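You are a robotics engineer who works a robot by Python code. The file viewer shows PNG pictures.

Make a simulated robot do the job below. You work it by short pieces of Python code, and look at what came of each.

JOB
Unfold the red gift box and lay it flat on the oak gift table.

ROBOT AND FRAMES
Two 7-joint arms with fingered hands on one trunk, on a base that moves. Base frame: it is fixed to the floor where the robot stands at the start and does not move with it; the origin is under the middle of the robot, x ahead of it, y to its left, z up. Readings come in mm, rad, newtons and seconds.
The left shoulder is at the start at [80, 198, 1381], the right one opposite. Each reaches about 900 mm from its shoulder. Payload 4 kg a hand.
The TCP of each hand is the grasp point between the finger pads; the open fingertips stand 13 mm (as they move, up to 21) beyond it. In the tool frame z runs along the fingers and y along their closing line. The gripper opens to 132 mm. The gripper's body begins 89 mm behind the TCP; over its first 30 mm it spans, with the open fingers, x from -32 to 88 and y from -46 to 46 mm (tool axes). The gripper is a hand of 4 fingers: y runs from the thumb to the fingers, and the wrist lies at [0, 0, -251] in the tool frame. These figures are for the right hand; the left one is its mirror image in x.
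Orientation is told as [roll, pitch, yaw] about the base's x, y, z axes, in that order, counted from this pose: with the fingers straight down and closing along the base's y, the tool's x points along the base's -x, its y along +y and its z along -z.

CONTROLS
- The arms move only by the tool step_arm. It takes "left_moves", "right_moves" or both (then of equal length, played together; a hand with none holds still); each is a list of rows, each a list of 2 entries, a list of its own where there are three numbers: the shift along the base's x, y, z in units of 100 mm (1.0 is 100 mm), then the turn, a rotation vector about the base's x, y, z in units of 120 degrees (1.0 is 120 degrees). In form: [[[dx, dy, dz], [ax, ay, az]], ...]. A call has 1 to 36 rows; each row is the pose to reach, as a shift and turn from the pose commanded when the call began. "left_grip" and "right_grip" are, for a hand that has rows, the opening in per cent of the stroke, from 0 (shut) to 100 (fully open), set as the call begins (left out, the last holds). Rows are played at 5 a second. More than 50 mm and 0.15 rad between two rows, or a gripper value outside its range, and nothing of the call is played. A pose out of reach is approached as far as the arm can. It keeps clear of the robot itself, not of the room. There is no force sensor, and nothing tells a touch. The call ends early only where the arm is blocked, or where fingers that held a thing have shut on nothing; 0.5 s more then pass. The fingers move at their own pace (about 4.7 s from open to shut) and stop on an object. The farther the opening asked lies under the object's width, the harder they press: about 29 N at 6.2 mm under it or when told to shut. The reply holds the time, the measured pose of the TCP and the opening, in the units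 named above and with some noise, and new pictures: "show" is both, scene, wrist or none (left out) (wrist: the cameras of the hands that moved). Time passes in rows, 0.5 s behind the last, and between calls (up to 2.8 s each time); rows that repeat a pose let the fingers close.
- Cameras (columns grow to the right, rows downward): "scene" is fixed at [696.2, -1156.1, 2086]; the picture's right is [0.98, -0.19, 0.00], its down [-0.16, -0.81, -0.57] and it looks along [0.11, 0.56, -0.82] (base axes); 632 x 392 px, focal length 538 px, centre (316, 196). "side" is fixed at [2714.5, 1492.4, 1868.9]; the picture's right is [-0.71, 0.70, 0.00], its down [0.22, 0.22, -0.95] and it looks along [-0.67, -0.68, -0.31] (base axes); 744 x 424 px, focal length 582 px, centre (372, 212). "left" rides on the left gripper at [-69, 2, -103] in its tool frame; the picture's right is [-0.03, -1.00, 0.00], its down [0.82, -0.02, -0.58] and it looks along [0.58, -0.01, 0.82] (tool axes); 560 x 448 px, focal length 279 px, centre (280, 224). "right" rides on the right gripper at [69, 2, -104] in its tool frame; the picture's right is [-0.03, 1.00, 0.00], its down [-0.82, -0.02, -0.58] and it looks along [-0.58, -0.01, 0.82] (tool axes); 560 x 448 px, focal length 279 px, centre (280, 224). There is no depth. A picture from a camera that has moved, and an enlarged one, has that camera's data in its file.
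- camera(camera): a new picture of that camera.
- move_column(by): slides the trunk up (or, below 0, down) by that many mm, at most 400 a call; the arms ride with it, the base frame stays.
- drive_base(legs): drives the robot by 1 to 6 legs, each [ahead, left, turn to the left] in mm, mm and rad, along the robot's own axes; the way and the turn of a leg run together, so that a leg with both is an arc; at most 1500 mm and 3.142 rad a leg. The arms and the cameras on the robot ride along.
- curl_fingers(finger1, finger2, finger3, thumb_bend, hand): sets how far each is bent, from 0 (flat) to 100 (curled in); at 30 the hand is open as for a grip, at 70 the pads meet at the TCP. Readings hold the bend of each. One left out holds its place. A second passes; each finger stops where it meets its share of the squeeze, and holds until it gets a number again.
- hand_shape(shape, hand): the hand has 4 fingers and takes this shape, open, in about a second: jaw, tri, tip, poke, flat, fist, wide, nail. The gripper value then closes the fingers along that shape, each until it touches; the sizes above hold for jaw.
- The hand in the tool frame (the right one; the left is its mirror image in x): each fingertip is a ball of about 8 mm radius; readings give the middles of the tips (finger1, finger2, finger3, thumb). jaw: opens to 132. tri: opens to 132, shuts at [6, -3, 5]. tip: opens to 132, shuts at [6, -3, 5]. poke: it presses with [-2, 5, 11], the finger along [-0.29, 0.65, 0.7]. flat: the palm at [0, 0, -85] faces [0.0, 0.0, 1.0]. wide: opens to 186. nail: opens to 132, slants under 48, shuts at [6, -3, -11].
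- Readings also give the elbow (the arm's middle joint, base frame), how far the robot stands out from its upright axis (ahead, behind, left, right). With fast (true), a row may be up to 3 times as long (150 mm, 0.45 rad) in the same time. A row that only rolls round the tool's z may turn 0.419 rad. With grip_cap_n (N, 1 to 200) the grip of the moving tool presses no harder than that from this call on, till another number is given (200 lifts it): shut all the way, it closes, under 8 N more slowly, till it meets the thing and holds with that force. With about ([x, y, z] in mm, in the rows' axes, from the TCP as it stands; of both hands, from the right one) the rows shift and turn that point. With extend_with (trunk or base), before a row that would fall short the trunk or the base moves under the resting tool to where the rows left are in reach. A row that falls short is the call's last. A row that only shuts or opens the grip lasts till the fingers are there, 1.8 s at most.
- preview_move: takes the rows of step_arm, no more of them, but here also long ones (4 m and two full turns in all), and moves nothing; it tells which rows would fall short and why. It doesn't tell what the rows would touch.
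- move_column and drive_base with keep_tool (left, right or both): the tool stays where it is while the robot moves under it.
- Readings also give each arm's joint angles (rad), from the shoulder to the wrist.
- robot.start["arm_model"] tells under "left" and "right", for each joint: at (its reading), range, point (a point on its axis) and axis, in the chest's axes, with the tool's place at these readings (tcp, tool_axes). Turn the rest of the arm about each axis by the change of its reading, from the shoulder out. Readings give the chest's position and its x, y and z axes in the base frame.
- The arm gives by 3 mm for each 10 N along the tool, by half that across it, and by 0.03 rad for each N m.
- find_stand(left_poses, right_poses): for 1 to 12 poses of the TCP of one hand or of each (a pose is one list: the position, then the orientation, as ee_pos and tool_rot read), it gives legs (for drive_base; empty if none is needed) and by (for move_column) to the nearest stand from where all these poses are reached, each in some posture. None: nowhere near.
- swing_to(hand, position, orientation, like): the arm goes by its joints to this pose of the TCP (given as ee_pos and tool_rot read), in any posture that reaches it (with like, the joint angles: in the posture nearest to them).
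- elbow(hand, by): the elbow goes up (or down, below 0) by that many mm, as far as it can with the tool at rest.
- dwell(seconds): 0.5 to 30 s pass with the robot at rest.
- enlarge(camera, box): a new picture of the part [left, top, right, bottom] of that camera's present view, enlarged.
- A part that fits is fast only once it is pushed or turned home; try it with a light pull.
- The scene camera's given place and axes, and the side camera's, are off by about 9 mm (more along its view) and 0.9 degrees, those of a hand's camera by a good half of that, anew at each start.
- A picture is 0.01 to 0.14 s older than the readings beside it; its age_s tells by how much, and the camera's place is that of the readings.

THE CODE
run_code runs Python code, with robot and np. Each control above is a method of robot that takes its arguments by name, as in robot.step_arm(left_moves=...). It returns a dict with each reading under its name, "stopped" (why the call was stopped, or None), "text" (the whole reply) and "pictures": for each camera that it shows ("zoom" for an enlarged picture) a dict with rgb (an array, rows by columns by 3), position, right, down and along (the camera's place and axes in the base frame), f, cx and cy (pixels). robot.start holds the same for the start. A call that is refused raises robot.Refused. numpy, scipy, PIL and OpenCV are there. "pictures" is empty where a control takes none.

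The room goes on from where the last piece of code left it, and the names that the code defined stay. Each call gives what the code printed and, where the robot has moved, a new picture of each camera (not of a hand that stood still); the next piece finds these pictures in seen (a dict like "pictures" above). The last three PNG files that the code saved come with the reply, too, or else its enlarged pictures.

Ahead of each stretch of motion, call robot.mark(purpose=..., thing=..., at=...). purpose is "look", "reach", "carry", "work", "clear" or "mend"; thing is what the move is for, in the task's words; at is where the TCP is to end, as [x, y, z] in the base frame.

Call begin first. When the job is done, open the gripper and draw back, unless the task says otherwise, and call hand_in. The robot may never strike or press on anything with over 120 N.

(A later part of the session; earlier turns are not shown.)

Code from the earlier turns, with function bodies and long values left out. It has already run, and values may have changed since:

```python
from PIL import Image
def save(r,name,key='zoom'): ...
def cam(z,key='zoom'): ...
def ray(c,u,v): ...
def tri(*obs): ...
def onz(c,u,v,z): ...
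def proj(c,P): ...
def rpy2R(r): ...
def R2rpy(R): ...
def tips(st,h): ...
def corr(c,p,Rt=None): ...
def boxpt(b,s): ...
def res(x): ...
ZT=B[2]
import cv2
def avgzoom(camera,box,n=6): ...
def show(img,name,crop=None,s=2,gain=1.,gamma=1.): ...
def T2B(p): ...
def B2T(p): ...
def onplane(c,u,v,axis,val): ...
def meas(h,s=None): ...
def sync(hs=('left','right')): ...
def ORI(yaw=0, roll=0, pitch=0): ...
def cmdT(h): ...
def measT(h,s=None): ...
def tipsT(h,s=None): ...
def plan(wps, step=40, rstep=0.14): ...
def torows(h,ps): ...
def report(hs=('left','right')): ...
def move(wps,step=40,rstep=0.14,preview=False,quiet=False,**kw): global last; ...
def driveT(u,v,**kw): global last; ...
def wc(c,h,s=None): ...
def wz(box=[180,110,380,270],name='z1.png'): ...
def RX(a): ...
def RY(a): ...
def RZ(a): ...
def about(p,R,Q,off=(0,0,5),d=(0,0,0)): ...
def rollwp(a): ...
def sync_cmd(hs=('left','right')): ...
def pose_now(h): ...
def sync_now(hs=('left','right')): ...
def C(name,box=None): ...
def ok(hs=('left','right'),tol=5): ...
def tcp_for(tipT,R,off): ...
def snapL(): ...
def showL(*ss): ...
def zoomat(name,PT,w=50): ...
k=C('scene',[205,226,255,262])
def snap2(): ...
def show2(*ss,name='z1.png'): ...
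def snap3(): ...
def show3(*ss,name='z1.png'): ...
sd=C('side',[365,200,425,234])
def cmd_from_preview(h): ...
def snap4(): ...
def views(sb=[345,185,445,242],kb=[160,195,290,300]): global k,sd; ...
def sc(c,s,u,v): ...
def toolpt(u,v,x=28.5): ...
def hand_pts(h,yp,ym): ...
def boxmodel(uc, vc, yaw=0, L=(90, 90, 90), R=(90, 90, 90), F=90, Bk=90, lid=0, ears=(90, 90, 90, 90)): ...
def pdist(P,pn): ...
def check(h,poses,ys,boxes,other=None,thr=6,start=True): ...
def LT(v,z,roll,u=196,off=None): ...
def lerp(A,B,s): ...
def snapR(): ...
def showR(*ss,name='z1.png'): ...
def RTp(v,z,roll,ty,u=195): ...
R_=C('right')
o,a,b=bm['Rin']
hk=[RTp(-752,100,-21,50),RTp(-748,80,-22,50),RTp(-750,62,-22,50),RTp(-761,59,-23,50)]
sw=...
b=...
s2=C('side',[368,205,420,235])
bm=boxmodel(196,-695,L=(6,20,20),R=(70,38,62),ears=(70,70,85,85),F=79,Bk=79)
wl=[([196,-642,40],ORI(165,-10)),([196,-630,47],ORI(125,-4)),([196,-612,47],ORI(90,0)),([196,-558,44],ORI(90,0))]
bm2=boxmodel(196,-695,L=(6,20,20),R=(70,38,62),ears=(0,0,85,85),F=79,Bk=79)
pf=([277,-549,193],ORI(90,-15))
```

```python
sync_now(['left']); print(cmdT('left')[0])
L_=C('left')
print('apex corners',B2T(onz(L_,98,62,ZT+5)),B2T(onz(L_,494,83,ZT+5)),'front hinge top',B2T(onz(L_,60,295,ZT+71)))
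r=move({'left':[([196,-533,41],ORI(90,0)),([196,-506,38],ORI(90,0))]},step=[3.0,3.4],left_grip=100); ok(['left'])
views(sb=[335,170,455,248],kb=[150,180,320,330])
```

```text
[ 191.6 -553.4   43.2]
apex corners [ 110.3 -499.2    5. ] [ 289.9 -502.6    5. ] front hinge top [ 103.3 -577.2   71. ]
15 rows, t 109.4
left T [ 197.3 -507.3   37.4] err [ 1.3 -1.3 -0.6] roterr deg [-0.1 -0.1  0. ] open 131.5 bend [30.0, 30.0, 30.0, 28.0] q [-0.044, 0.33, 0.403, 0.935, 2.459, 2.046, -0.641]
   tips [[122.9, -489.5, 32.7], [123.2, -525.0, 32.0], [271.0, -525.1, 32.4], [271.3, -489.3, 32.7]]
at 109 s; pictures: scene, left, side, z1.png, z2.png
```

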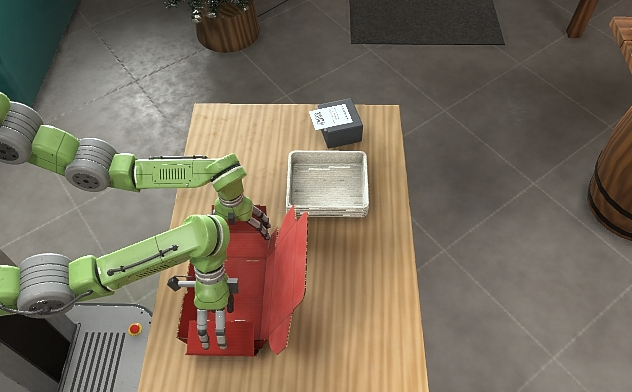

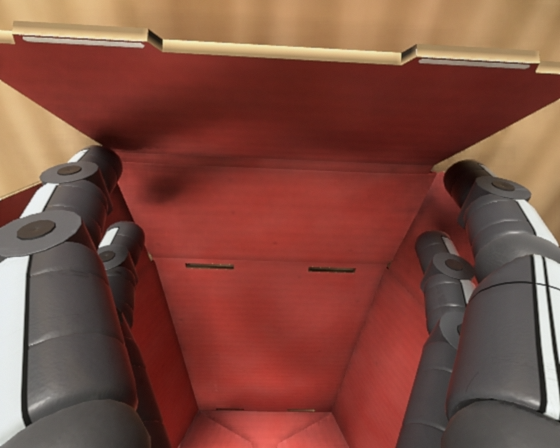

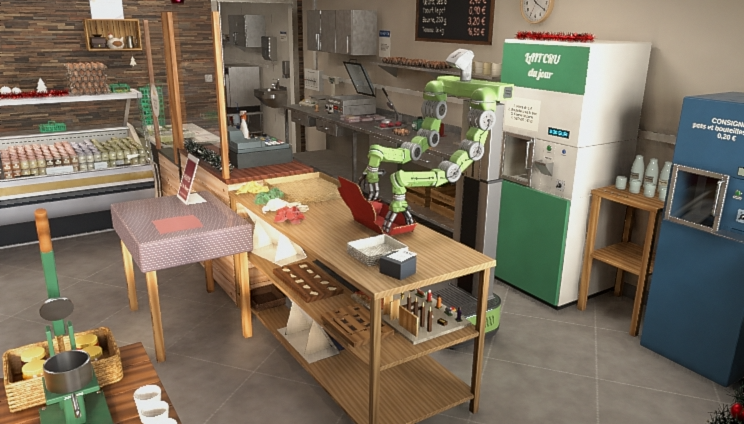

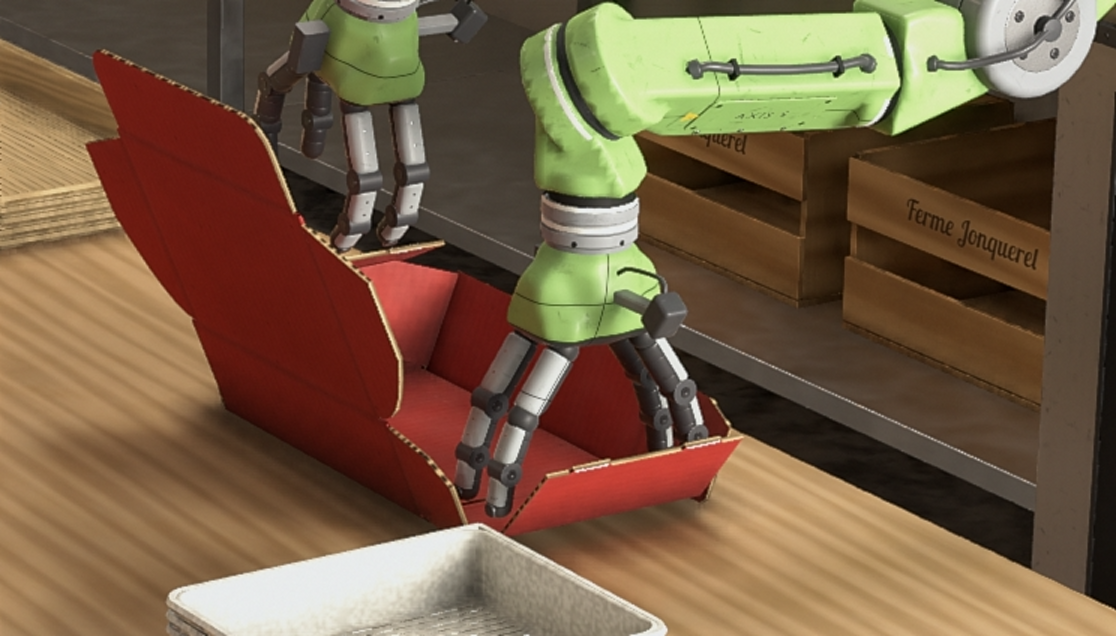

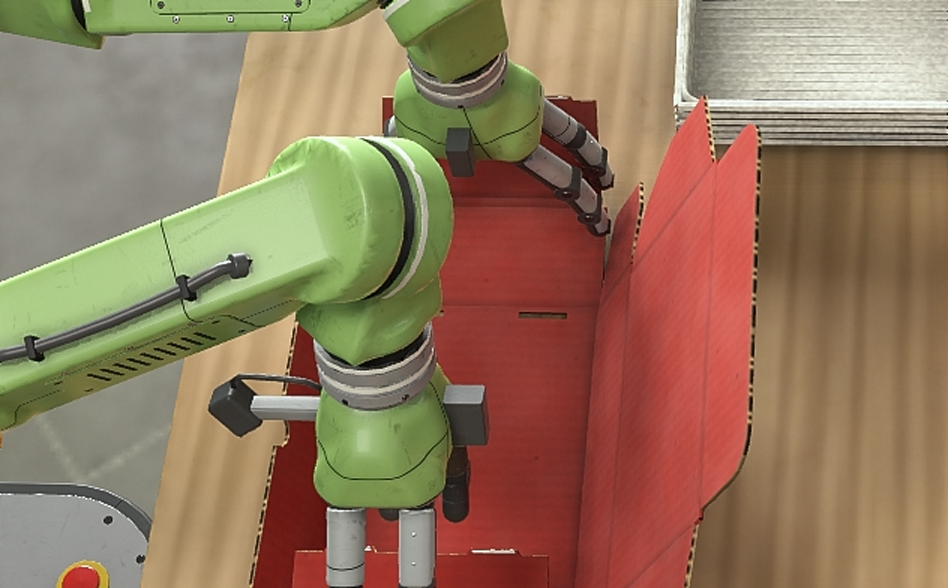

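```python
views(sb=[345,190,415,230],kb=[150,190,340,370]);R_=C('right');show(R_['rgb'],'z3.png',s=2,gain=1.2,gamma=.8)
print(robot.camera(camera='scene')['text'])
```

```text
taken
at 109 s; pictures: z1.png, z2.png, z3.png
```

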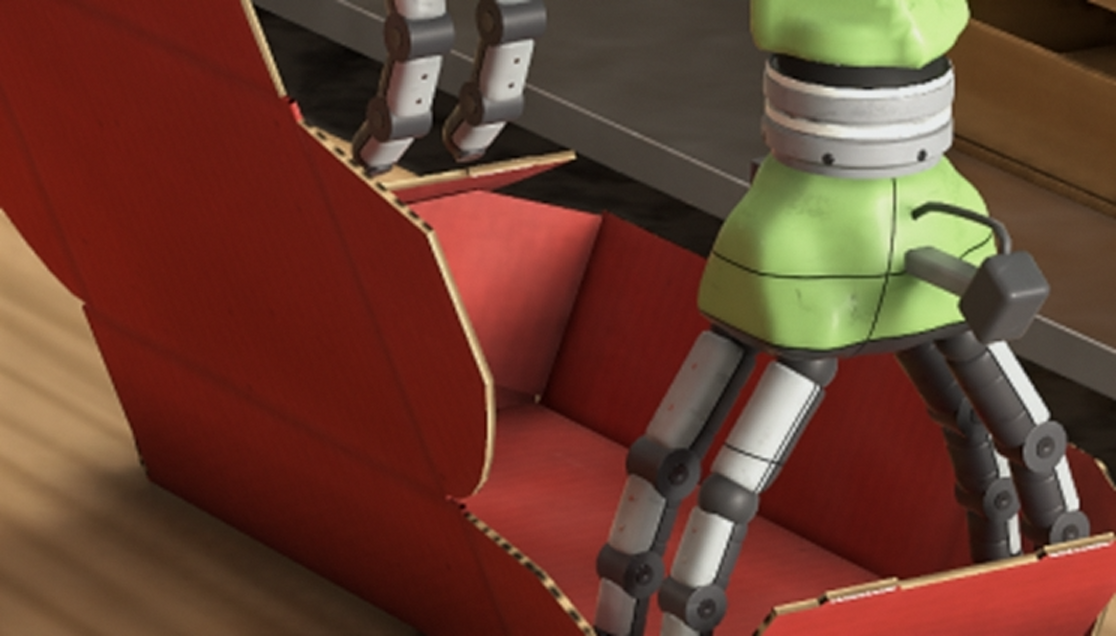

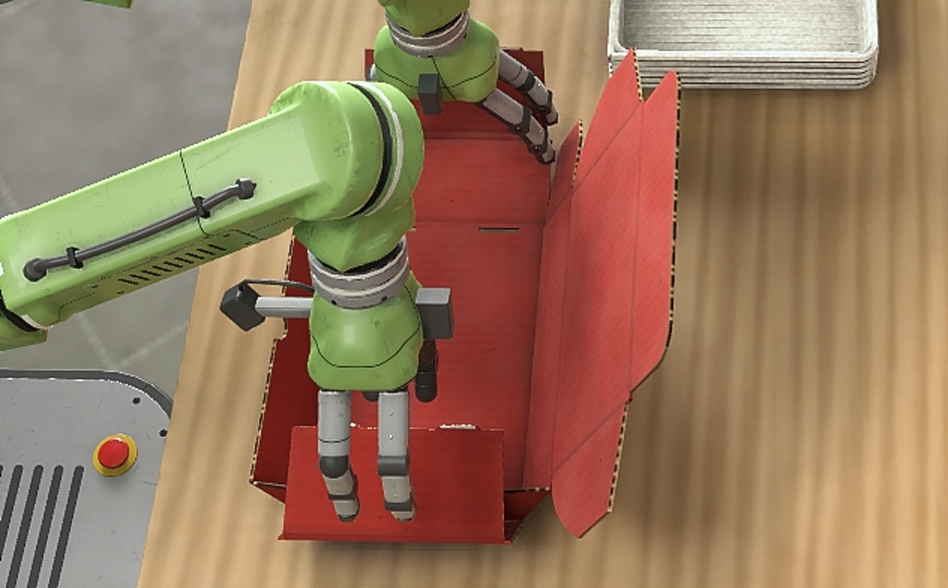

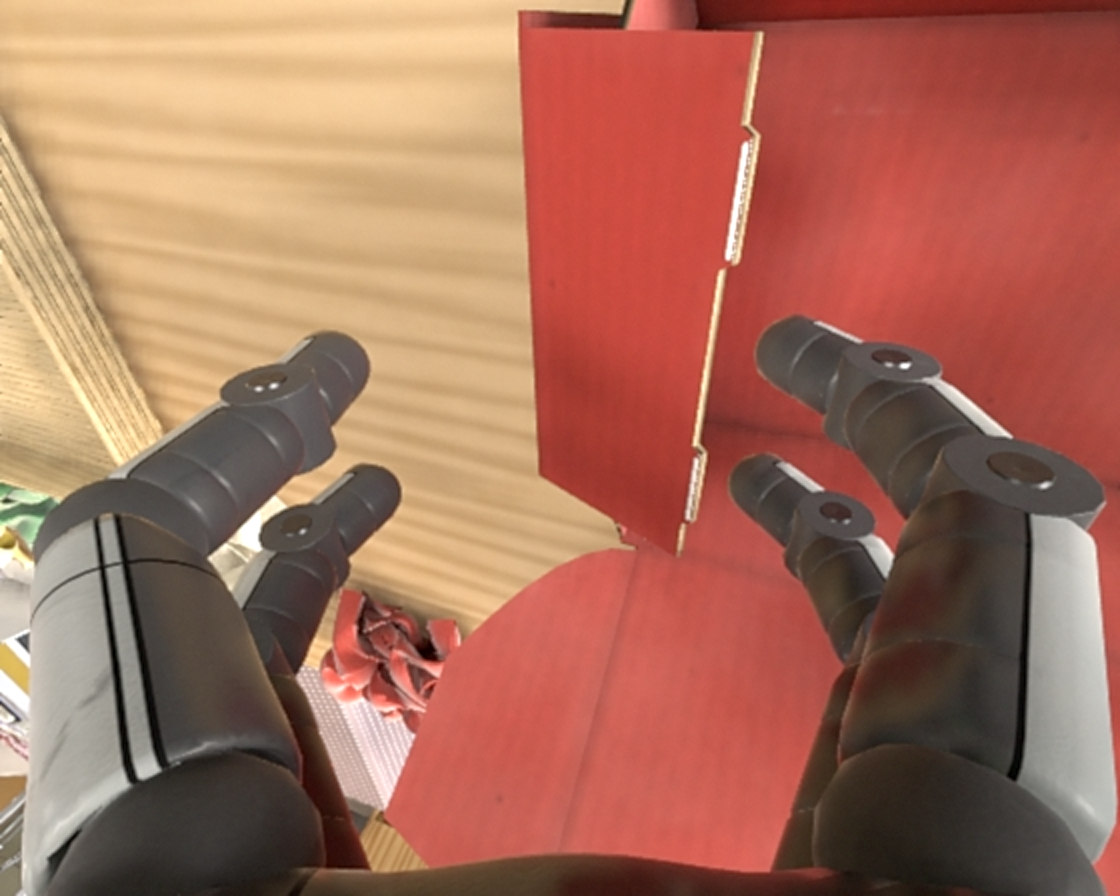

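```python
for nm,o in dict(edge_f=(sc(R_,2,760,33),sc(k,1.5,292,427)),edge_b=(sc(R_,2,680,555),sc(k,1.5,503,431)),apex_f=(sc(R_,2,519,12),sc(k,1.5,277,539)),hinge_b=(sc(R_,2,540,474),sc(k,1.5,504,540))).items():
    x,e=tri(*o);print(nm,B2T(x),e)
print('slot',B2T(onz(k,480/1.5,230/1.5,ZT+3)),B2T(onz(k,519/1.5,230/1.5,ZT+3)))
print('front top R',onplane(k,250/1.5,482/1.5,1,-817),'back top R',onplane(k,551/1.5,489/1.5,1,-817))
def overlay(c,bx,s=1.5,col=(0,255,255),skip=('dust2',)):
    im=cv2.resize(np.array(c['rgb']).astype(np.uint8),None,fx=s,fy=s,interpolation=cv2.INTER_CUBIC)
    for n,(o,a,b) in bx.items():
        if n in skip: continue
        q=proj(c,T2B([o,o+a,o+a+b,o+b]))*s
        cv2.polylines(im,[q.round().astype(np.int32)],True,col,1,cv2.LINE_AA)
    return im
bm=boxmodel(195,-695,L=(6,20,20),R=(53,38,55),ears=(0,0,88,88),F=67,Bk=64,lid=-2)
sd=C('side',[325,170,445,248])
Image.fromarray(overlay(k,bm)).save('z2.png');Image.fromarray(overlay(sd,bm)).save('z1.png')
```

```text
edge_f [ 120.9 -785.3  104.2] [1.0, 1.0]
edge_b [ 266.2 -785.8  100.3] [0.2, 0.2]
apex_f [ 113.3 -851.4   66.1] [1.5, 1.5]
hinge_b [ 269.4 -851.1   69. ] [0.7, 0.7]
slot [ 221.9 -577.     3. ] [ 253.5 -576.7    3. ]
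front top R [  90.9 -817.    81.6] back top R [ 299.6 -817.    73.5]
at 109 s; pictures: z2.png, z1.png
```

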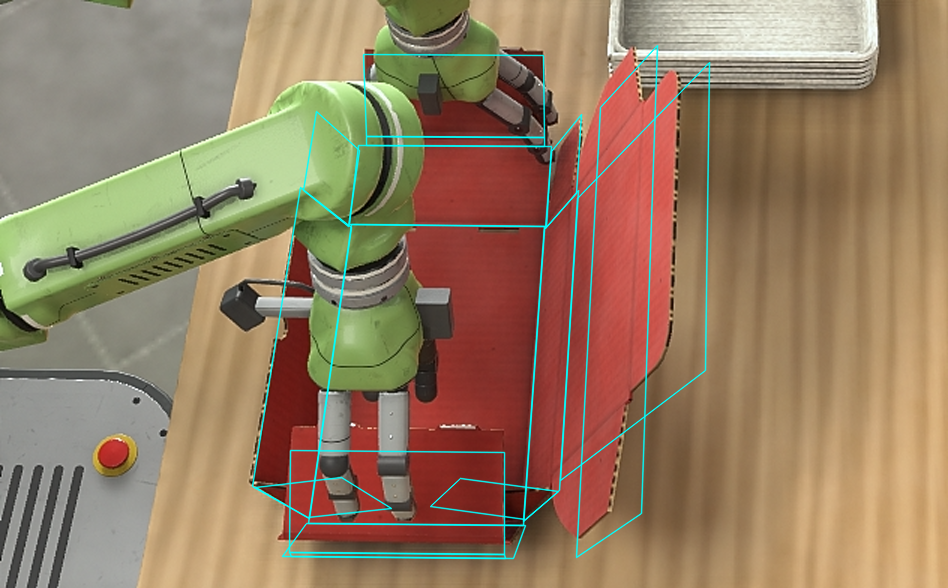

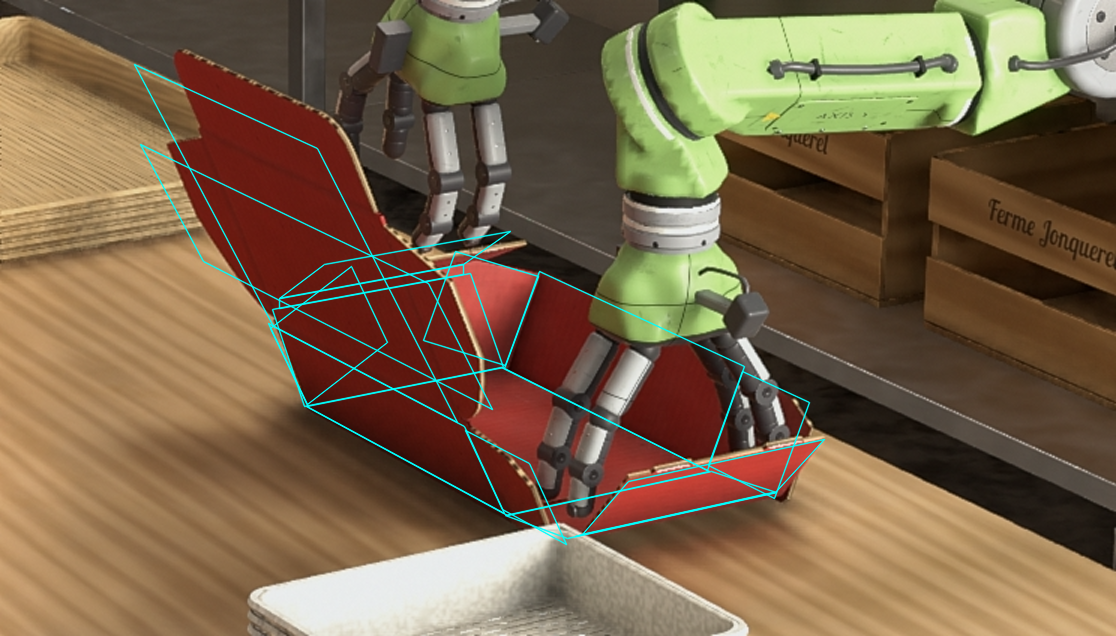

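```python
bm=boxmodel(193.5,-692,L=(6,20,20),R=(60,35,58),ears=(0,0,88,88),F=68,Bk=68)
o,a,b=bm['Rin'];print(o,o+b)
wr=[RTp(-800,120,-20,50,194),RTp(-808,105,-20,50,194),RTp(-797,92,-21,50,194),RTp(-790,84,-22,50,194)]
check('right',wr,(50,50),bm,('left',measT('left'),(74,74)),thr=10)
robot.mark(purpose='work',thing='red gift box',at=T2B(wr[-1][0]).tolist())
r=move({'right':wr},step=[18,9,5,3]); ok(['right'])
views(sb=[335,170,455,248],kb=[150,190,340,370])
```

```text
[ 119.5 -849.6   70.1] [ 119.5 -787.3  101.9]
 seg 0 [ 194. -845.  142.] Ptip-Rin 9
 seg 1 [ 194. -853.  127.] Pdist-Rin 5, Ptip-Rin 3
 seg 2 [ 194. -842.  115.] Pdist-Rin -9, Pmid-Rin 2, Ptip-Rin -9
 seg 3 [ 194. -834.  107.] Pdist-Rin -9, Pmid-Rin -1, Ptip-Rin -4
12 rows, t 112.3
right T [ 194.9 -831.   116.2] err [0.9 3.5 8.8] roterr deg [ 1.3 -0.1  0. ] open 85.3 bend [43.0, 43.0, 44.0, 45.0] q [-0.269, 0.321, 0.634, 0.805, 1.922, 2.325, 0.897]
   tips [[177.0, -784.4, 93.4], [213.1, -783.8, 93.2], [213.3, -880.2, 129.5], [176.9, -879.3, 129.1]]
Traceback (most recent call last):
  File "code73", line 7, in <module>
    r=move({'right':wr},step=[18,9,5,3]); ok(['right'])
                                          ~~^^^^^^^^^^^
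  File "code24", line 4, in ok
    if last['stopped'] or np.linalg.norm(measT(h)[0]-cmdT(h)[0])>tol: raise RuntimeError('off track '+h)
                                                                      ^^^^^^^^^^^^^^^^^^^^^^^^^^^^^^^^^^
RuntimeError: off track right
at 112 s; pictures: scene, right, side
```

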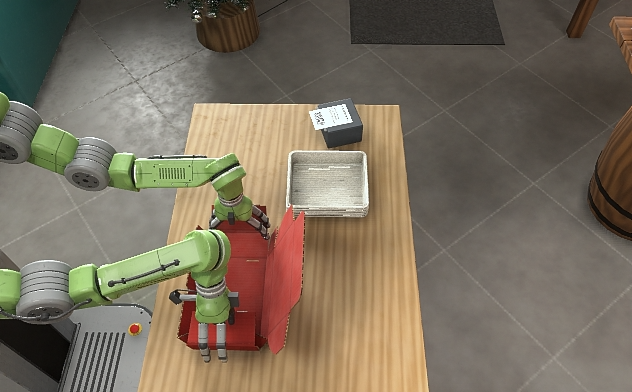

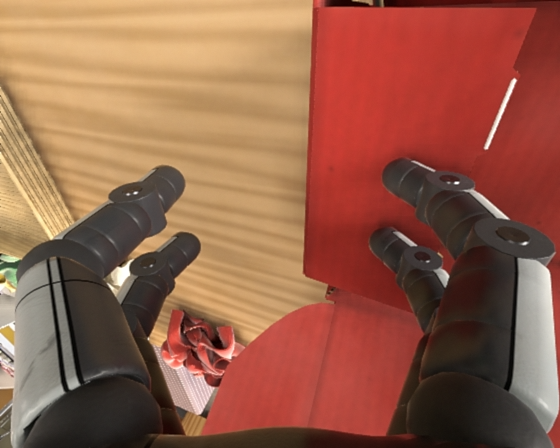

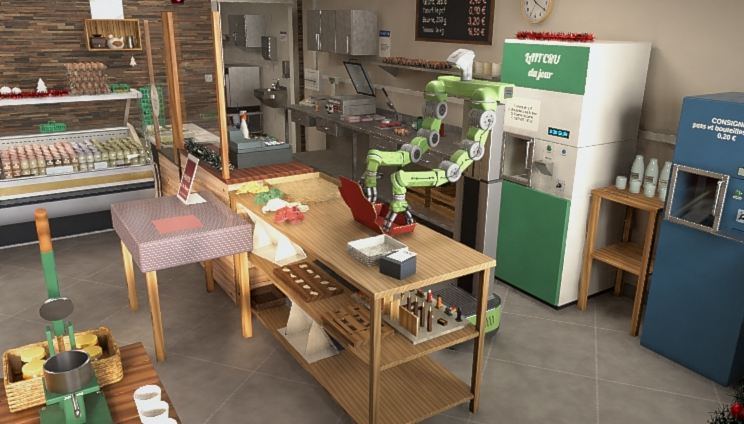

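```python
pr,Rr=cmdT('right')
r=move({'right':[(pr+[0,2,6],Rr)]},step=6)
robot.mark(purpose='work',thing='red gift box',at=T2B([193,-506,19]).tolist())
last=robot.hand_shape(shape='wide',hand='left'); report(['left'])
r=move({'left':[([192.5,-505,20],ORI(90,0))]},step=6); print(last['left_fingertips'])
views(sb=[355,195,435,241],kb=[150,190,310,300]);L_=C('left')
```

```text
2 rows, t 113.2
right T [ 195.5 -830.   116.9] err [1.5 2.5 3.5] roterr deg [ 0.7  0.1 -0.1] open 85.4 bend [44.0, 44.0, 44.0, 44.0] q [-0.276, 0.319, 0.642, 0.798, 1.901, 2.34, 0.892]
   tips [[176.8, -785.6, 92.9], [213.3, -786.1, 95.0], [213.8, -879.2, 130.7], [177.4, -878.2, 130.3]]
left T [ 199.9 -506.8   38.1] err [ 3.9 -0.8  0.1] roterr deg [-0.2 -0.1  0. ] open 185.1 bend [3.0, 3.0, 5.0, 0.0] q [-0.042, 0.332, 0.403, 0.934, 2.459, 2.046, -0.641]
   tips [[98.6, -489.4, 49.2], [99.6, -525.1, 48.3], [299.7, -525.1, 49.1], [299.8, -489.4, 52.7]]
4 rows, t 115.6
left T [ 195.2 -505.3   19.8] err [ 2.7 -0.3 -0.2] roterr deg [-0.3  0.1  0. ] open 185.1 bend [1.0, 1.0, 0.0, 0.0] q [-0.04, 0.337, 0.363, 0.922, 2.496, 1.983, -0.611]
   tips [[92.1, -487.0, 32.6], [92.1, -522.7, 32.2], [298.9, -523.4, 33.5], [295.4, -487.6, 33.6]]
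[[-18.3, 103.1, -12.8], [17.4, 103.2, -12.2], [18.2, -103.6, -13.7], [-17.6, -100.2, -14.0]]
at 116 s; pictures: scene, left, side, z1.png, z2.png
```

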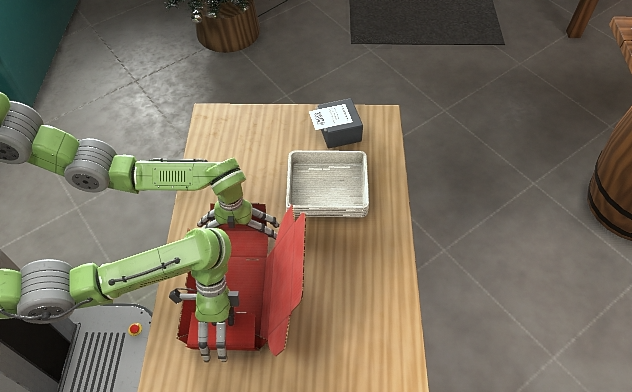

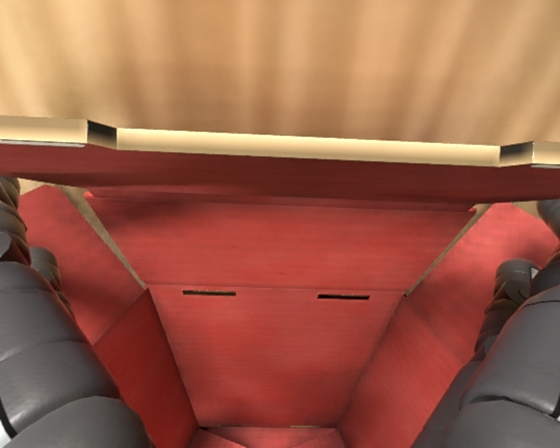

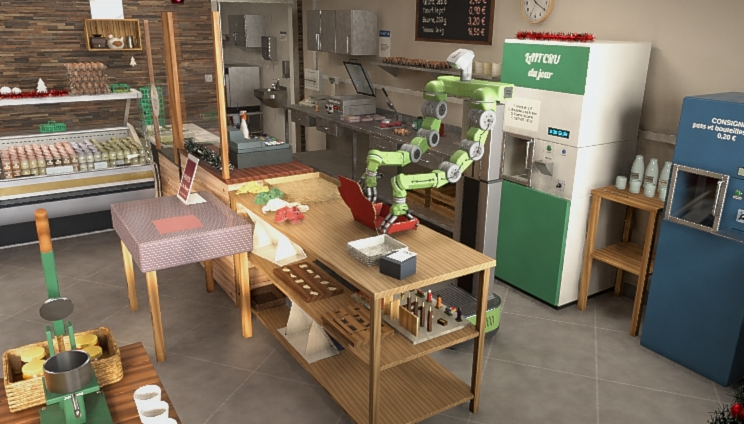

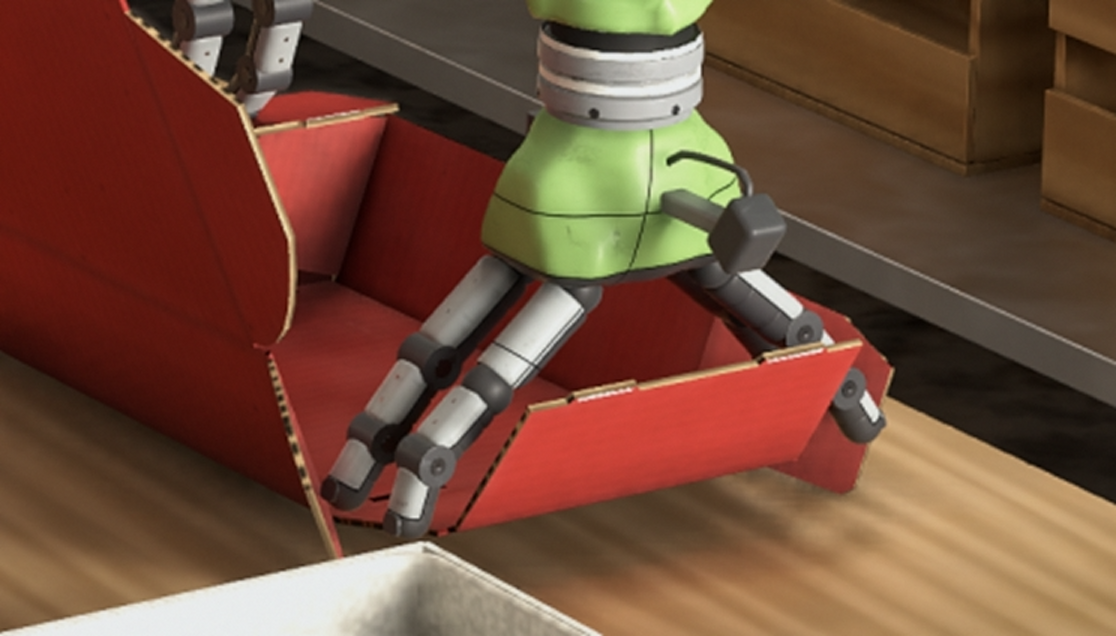

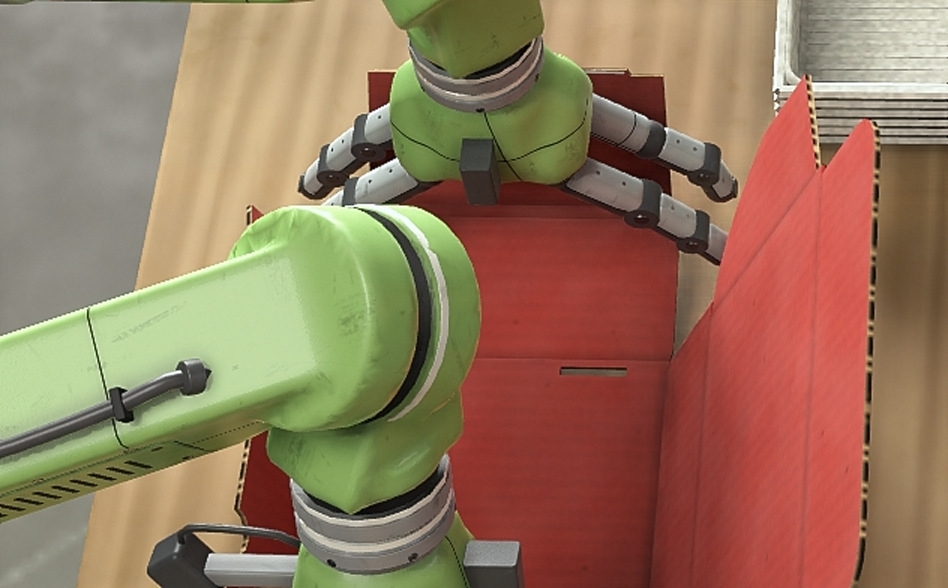

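```python
bm=boxmodel(193.5,-692,L=(6,20,20),R=(75,35,55),ears=(0,0,88,88),F=68,Bk=68)
wl=[([215,-515,150],ORI(90,-6)),([255,-533,232],ORI(90,-13)),([292,-543,234],ORI(90,-15)),([296,-546,188],ORI(90,-15))]
check('left',[([193,-505,48],ORI(90,0))]+wl,(74,74),bm,('right',measT('right'),(50,50)),thr=14,start=False)
pf=([281,-547,193],ORI(90,-15))
check('left',[pf,pf],(9,9),boxmodel(193.5,-692,Bk=87),thr=14,start=False)
r=move({'left':wl+[pf]},step=100,rstep=.4,preview=True)
if r['text'].startswith('every'):
    robot.mark(purpose='reach',thing='red gift box',at=T2B(pf[0]).tolist())
    r=move({'left':[([193,-505,50],ORI(90,0))]},step=30)
    last=robot.hand_shape(shape='jaw',hand='left')
    r=move({'left':wl},step=[36,36,25,14]); ok(['left'],tol=6)
    views(sb=[335,160,455,248],kb=[150,170,340,370])
```

```text
seg 0 [ 215 -515  150] Mtip-earBL 13
 seg 1 [ 255 -533  232] 
 seg 2 [ 292 -543  234] Mdist-lid 9, Mtip-lid 8
 seg 3 [ 296 -546  188] Mdist-dust 6, Mdist-dust2 1, Mdist-lid 8, Mmid-dust 6, Mmid-dust2 3, Mmid-lid 10, Mtip-dust 10, Mtip-dust2 6, Mtip-lid 8
 seg 0 [ 281 -547  193] Mdist-dust 1, Mdist-dust2 1, Mdist-lid 8, Mmid-dust 12, Mmid-dust2 11, Mtip-dust -2, Mtip-dust2 -2, Mtip-lid 6, Pdist-dust 3, Pdist-dust2 3, Pdist-lid 10, Ptip-dust 0, Ptip-dust2 1, Ptip-lid 7, block-lid 6
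6 rows every row is in reach
left fingertips at the last pose, as now bent (base frame): [[616.0, -403.0, 1025.0], [609.0, -436.0, 1034.0], [811.0, -479.0, 1035.0], [816.0, -445.0, 1026.0]]
2 rows, t 116.5
left T [ 195.5 -508.4   50.8] err [ 2.5 -3.4  0.8] roterr deg [-0.1 -0.1  0.1] open 185.0 bend [1.0, 3.0, 1.0, 0.0] q [-0.045, 0.297, 0.449, 0.965, 2.423, 2.11, -0.674]
   tips [[92.3, -490.3, 63.4], [95.4, -526.7, 62.5], [297.9, -526.0, 63.9], [295.6, -490.5, 64.8]]
12 rows, t 120.3
left T [ 297.1 -545.9  188.2] err [1.1 0.1 0.2] roterr deg [-0.2  0.1  0.2] open 131.4 bend [30.0, 30.0, 30.0, 30.0] q [0.005, 0.848, 0.276, 0.656, 2.628, 2.213, -0.73]
   tips [[222.6, -529.9, 178.8], [223.2, -564.4, 187.6], [370.9, -564.3, 187.4], [371.1, -529.1, 178.2]]
at 120 s; pictures: scene, left, side, z1.png, z2.png
```

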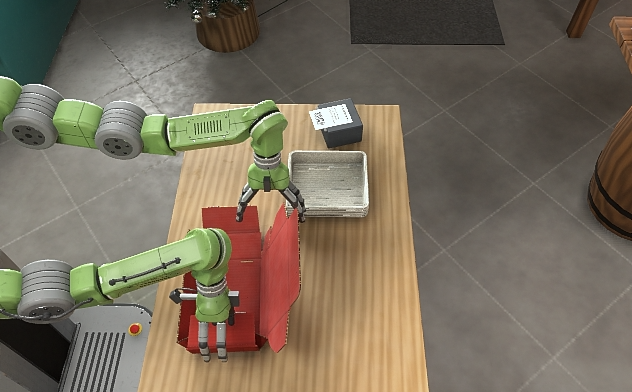

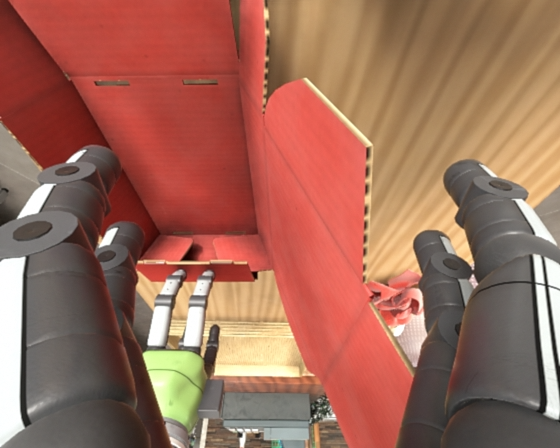

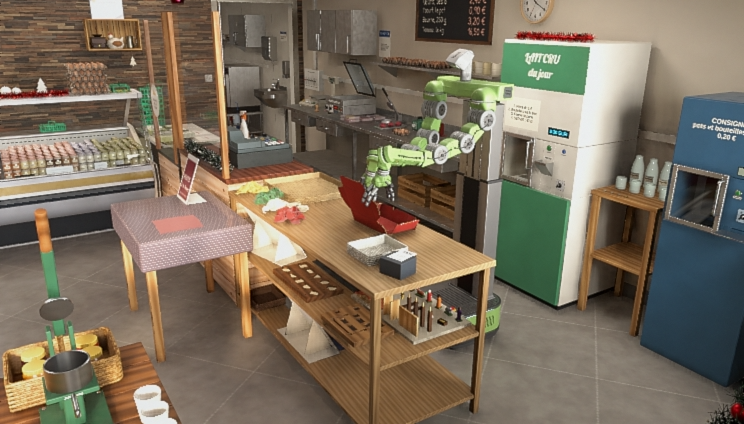

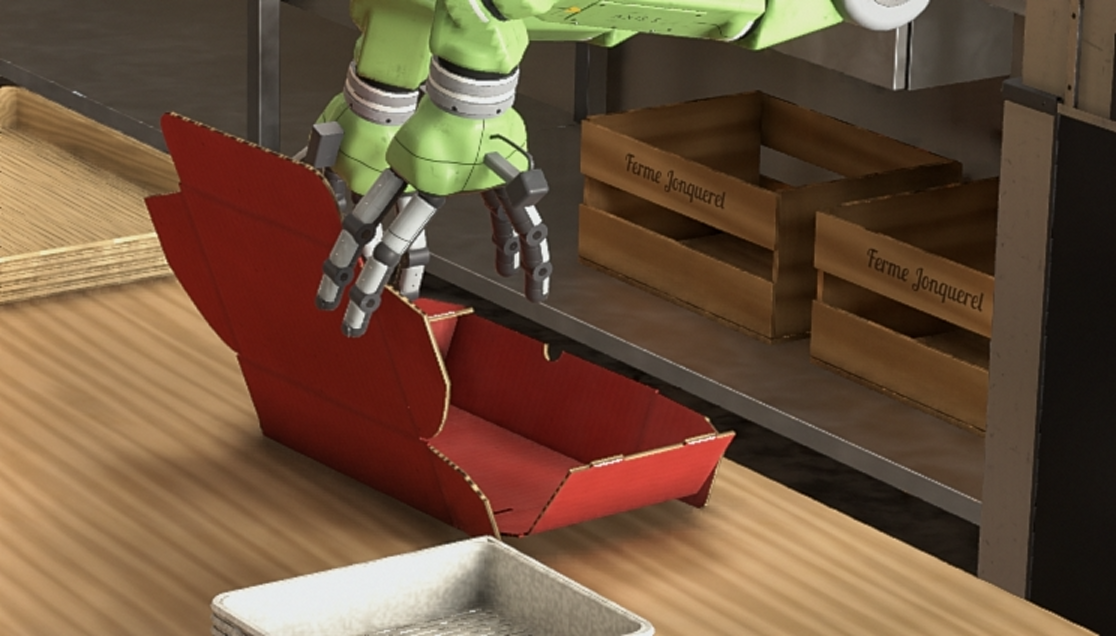

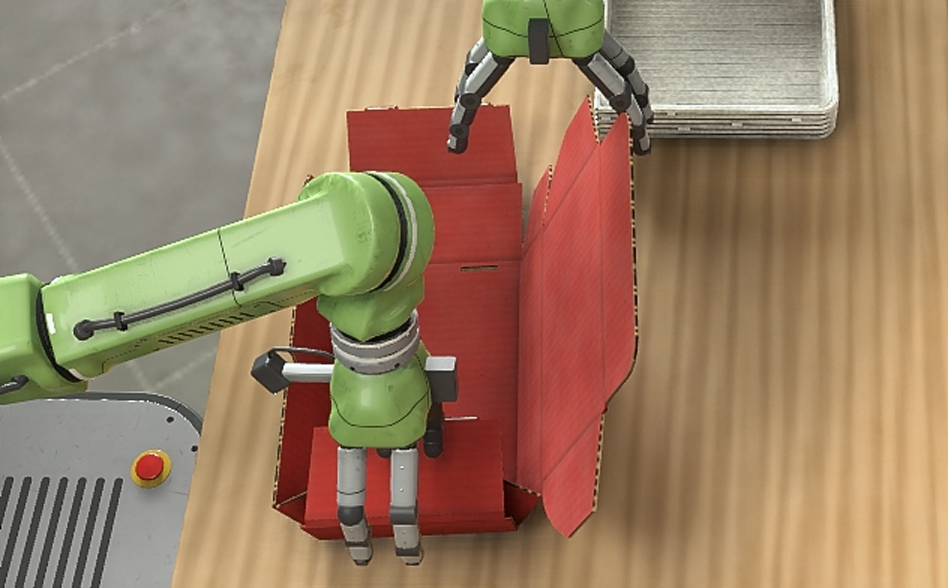

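```python
L_=C('left')
P1=B2T(onz(L_,95,82,ZT+3));P2=B2T(onz(L_,218,82,ZT+3));print('left slots',P1,P2)
print('scene slot',B2T(onz(k,461/1.5,269/1.5,ZT+3)),B2T(onz(k,498/1.5,268/1.5,ZT+3)))
e1=onz(k,346/1.5,111/1.5,ZT+60);e2=onz(k,509/1.5,105/1.5,ZT+60);print('edge',B2T(e1),B2T(e2))
print('back crease',B2T(onz(k,521/1.5,262/1.5,ZT+3)),B2T(onz(k,517/1.5,470/1.5,ZT+3)),B2T(onz(L_,240,76,ZT+3)),B2T(onz(L_,258,234,ZT+3)))
for nm,o in dict(flap_top=((L_,370,147),sc(k,1.5,589,97)),flap_top2=((L_,370,147),sc(sd,1.5,428,318)),flap_low=((L_,305,79),sc(sd,1.5,448,385))).items():
    x,e=tri(*o);print(nm,B2T(x),e)
```

```text
left slots [ 124.2 -575.5    3. ] [ 239.6 -571.9    3. ]
scene slot [ 205.6 -580.4    3. ] [ 238.8 -579.1    3. ]
edge [  94.9 -449.1   60. ] [ 243.8 -441.1   60. ]
back crease [ 259.  -572.8    3. ] [ 269.2 -767.1    3. ] [ 260.6 -565.9    3. ] [ 269.1 -803.9    3. ]
flap_top [ 328.7 -514.4  183.5] [1.7, 1.7]
flap_top2 [ 328.3 -511.   185.2] [1.8, 1.8]
flap_low [ 308.8 -512.2  132.4] [0.1, 0.1]
at 120 s; pictures: none, as the robot has not moved
```

```python
pf=([270,-543.5,193],RZ(2.6)@ORI(90,-15))
robot.mark(purpose='work',thing='red gift box',at=T2B(pf[0]).tolist())
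r=move({'left':[pf]},step=1.25,left_grip=0,grip_cap_n=8); ok(['left'],tol=6)
views(sb=[335,160,455,248],kb=[150,170,340,370]);R_=C('right')
```

```text
22 rows, t 125.2
left T [ 273.7 -544.9  192.9] err [ 3.7 -1.4 -0.1] roterr deg [-0.4 -0.   0.1] open 34.8 bend [70.0, 70.0, 46.0, 56.0] q [0.01, 0.668, 0.424, 0.785, 2.539, 2.356, -0.759]
   tips [[266.1, -529.3, 182.3], [266.4, -563.4, 191.6], [322.3, -560.5, 192.6], [304.3, -527.4, 182.5]]
at 126 s; pictures: scene, left, side, z1.png, z2.png
```

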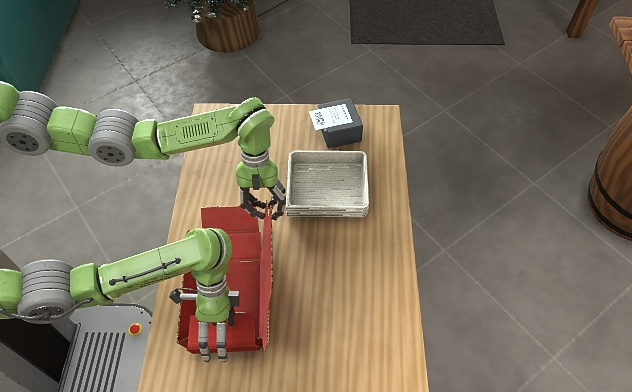

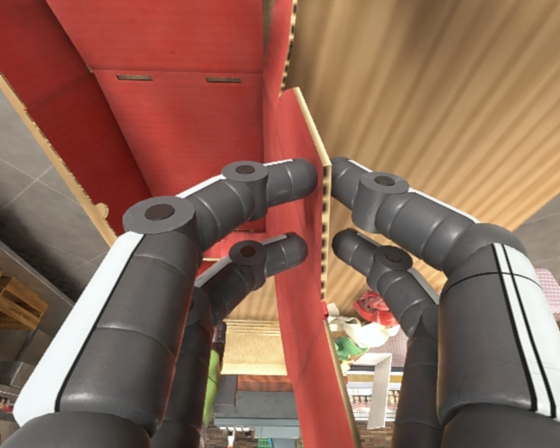

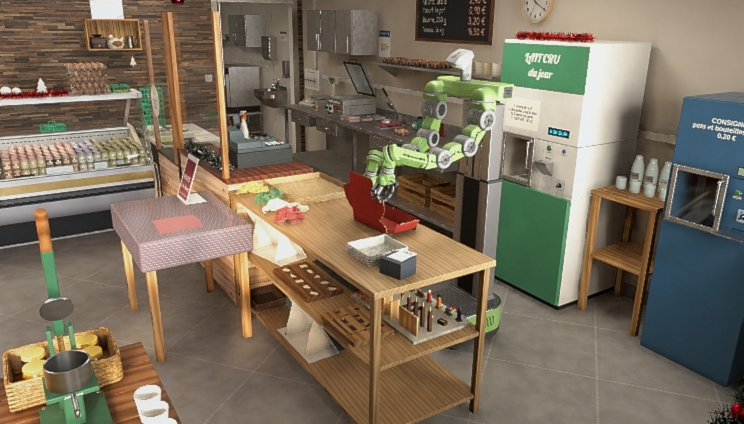

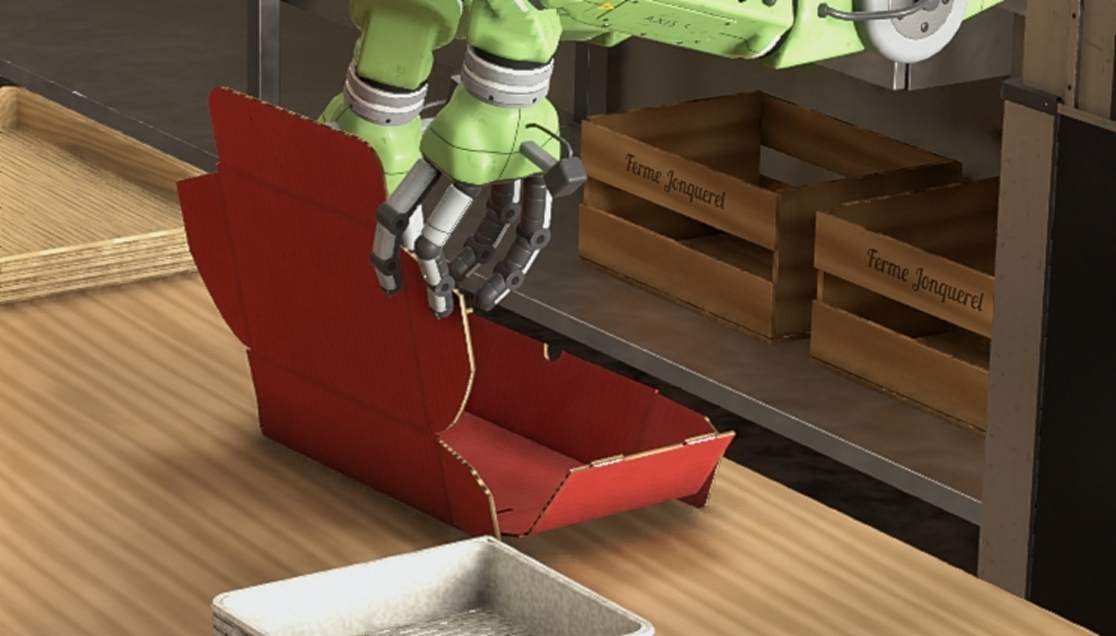

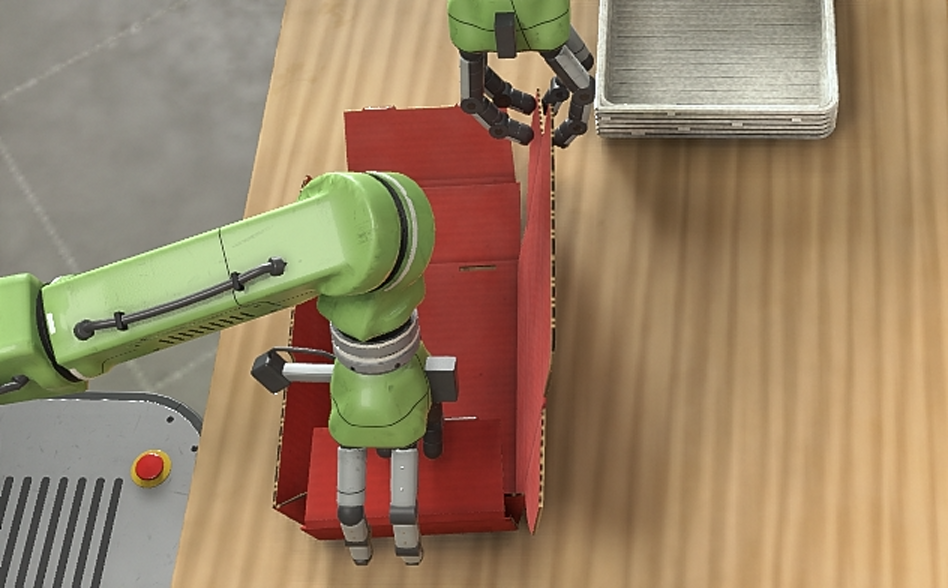

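```python
BC=np.array([186.5,-693.5,0]);BY=2.6
def RB(v,z,roll,ty,du=0):
    R=RZ(BY)@ORI(0,roll); P=BC+RZ(BY)@np.array([du,v-BC[1],z]); return (tcp_for(P,R,[0,ty,5]),R)
hk=[RB(-783,116,-22,50),RB(-748,122,-22,50),RB(-736,108,-22,50),RB(-737,82,-23,50)]
for Rr_ in ((75,35,50),(60,35,58)):
    bm=boxmodel(186.5,-693.5,BY,L=(6,20,20),R=Rr_,ears=(0,0,88,88),F=68,Bk=83);o,a,b=bm['Rin'];print(o+a/2+b)
    check('right',hk,(50,50),bm,('left',measT('left'),(10,10)),thr=10)
robot.mark(purpose='reach',thing='red gift box',at=T2B(hk[-1][0]).tolist())
r=move({'right':hk},step=20); ok(['right']); report(['left'])
views(sb=[335,160,455,248],kb=[150,200,340,392]);R_=C('right')
```

```text
[ 189.8 -766.4  100.7]
 seg 0 [ 193. -827.  139.] Pdist-Rin -6, Pmid-Rin 7, Ptip-Rin -9
 seg 1 [ 191. -792.  145.] Ptip-Rin 8
 seg 2 [ 190. -780.  131.] 
 seg 3 [ 190. -781.  106.] 
[ 190.8 -788.7  101.9]
 seg 0 [ 193. -827.  139.] Pdist-Rin -6, Pmid-Rin 8, Ptip-Rin -7
 seg 1 [ 191. -792.  145.] Ptip-Rin 8
 seg 2 [ 190. -780.  131.] 
 seg 3 [ 190. -781.  106.] 
7 rows, t 128.5
right T [ 192.1 -780.9  107.4] err [1.7 0.  1.2] roterr deg [ 0.2  0.  -0.1] open 84.3 bend [44.0, 45.0, 44.0, 44.0] q [-0.38, 0.375, 0.581, 0.75, 1.911, 2.302, 0.986]
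   tips [[172.4, -737.5, 83.2], [208.6, -736.0, 84.4], [212.7, -828.8, 122.5], [176.2, -829.5, 122.1]]
left T [ 273.8 -544.8  194.8] err [ 3.8 -1.3  1.8] roterr deg [-0.4 -0.   0.1] open 14.4 bend [76.0, 77.0, 59.0, 62.0] q [0.009, 0.679, 0.389, 0.817, 2.532, 2.367, -0.764]
   tips [[279.1, -527.8, 189.0], [284.8, -562.2, 198.8], [300.7, -561.3, 195.3], [292.7, -527.4, 185.7]]
at 128 s; pictures: scene, right, left, side, z1.png, z2.png
```

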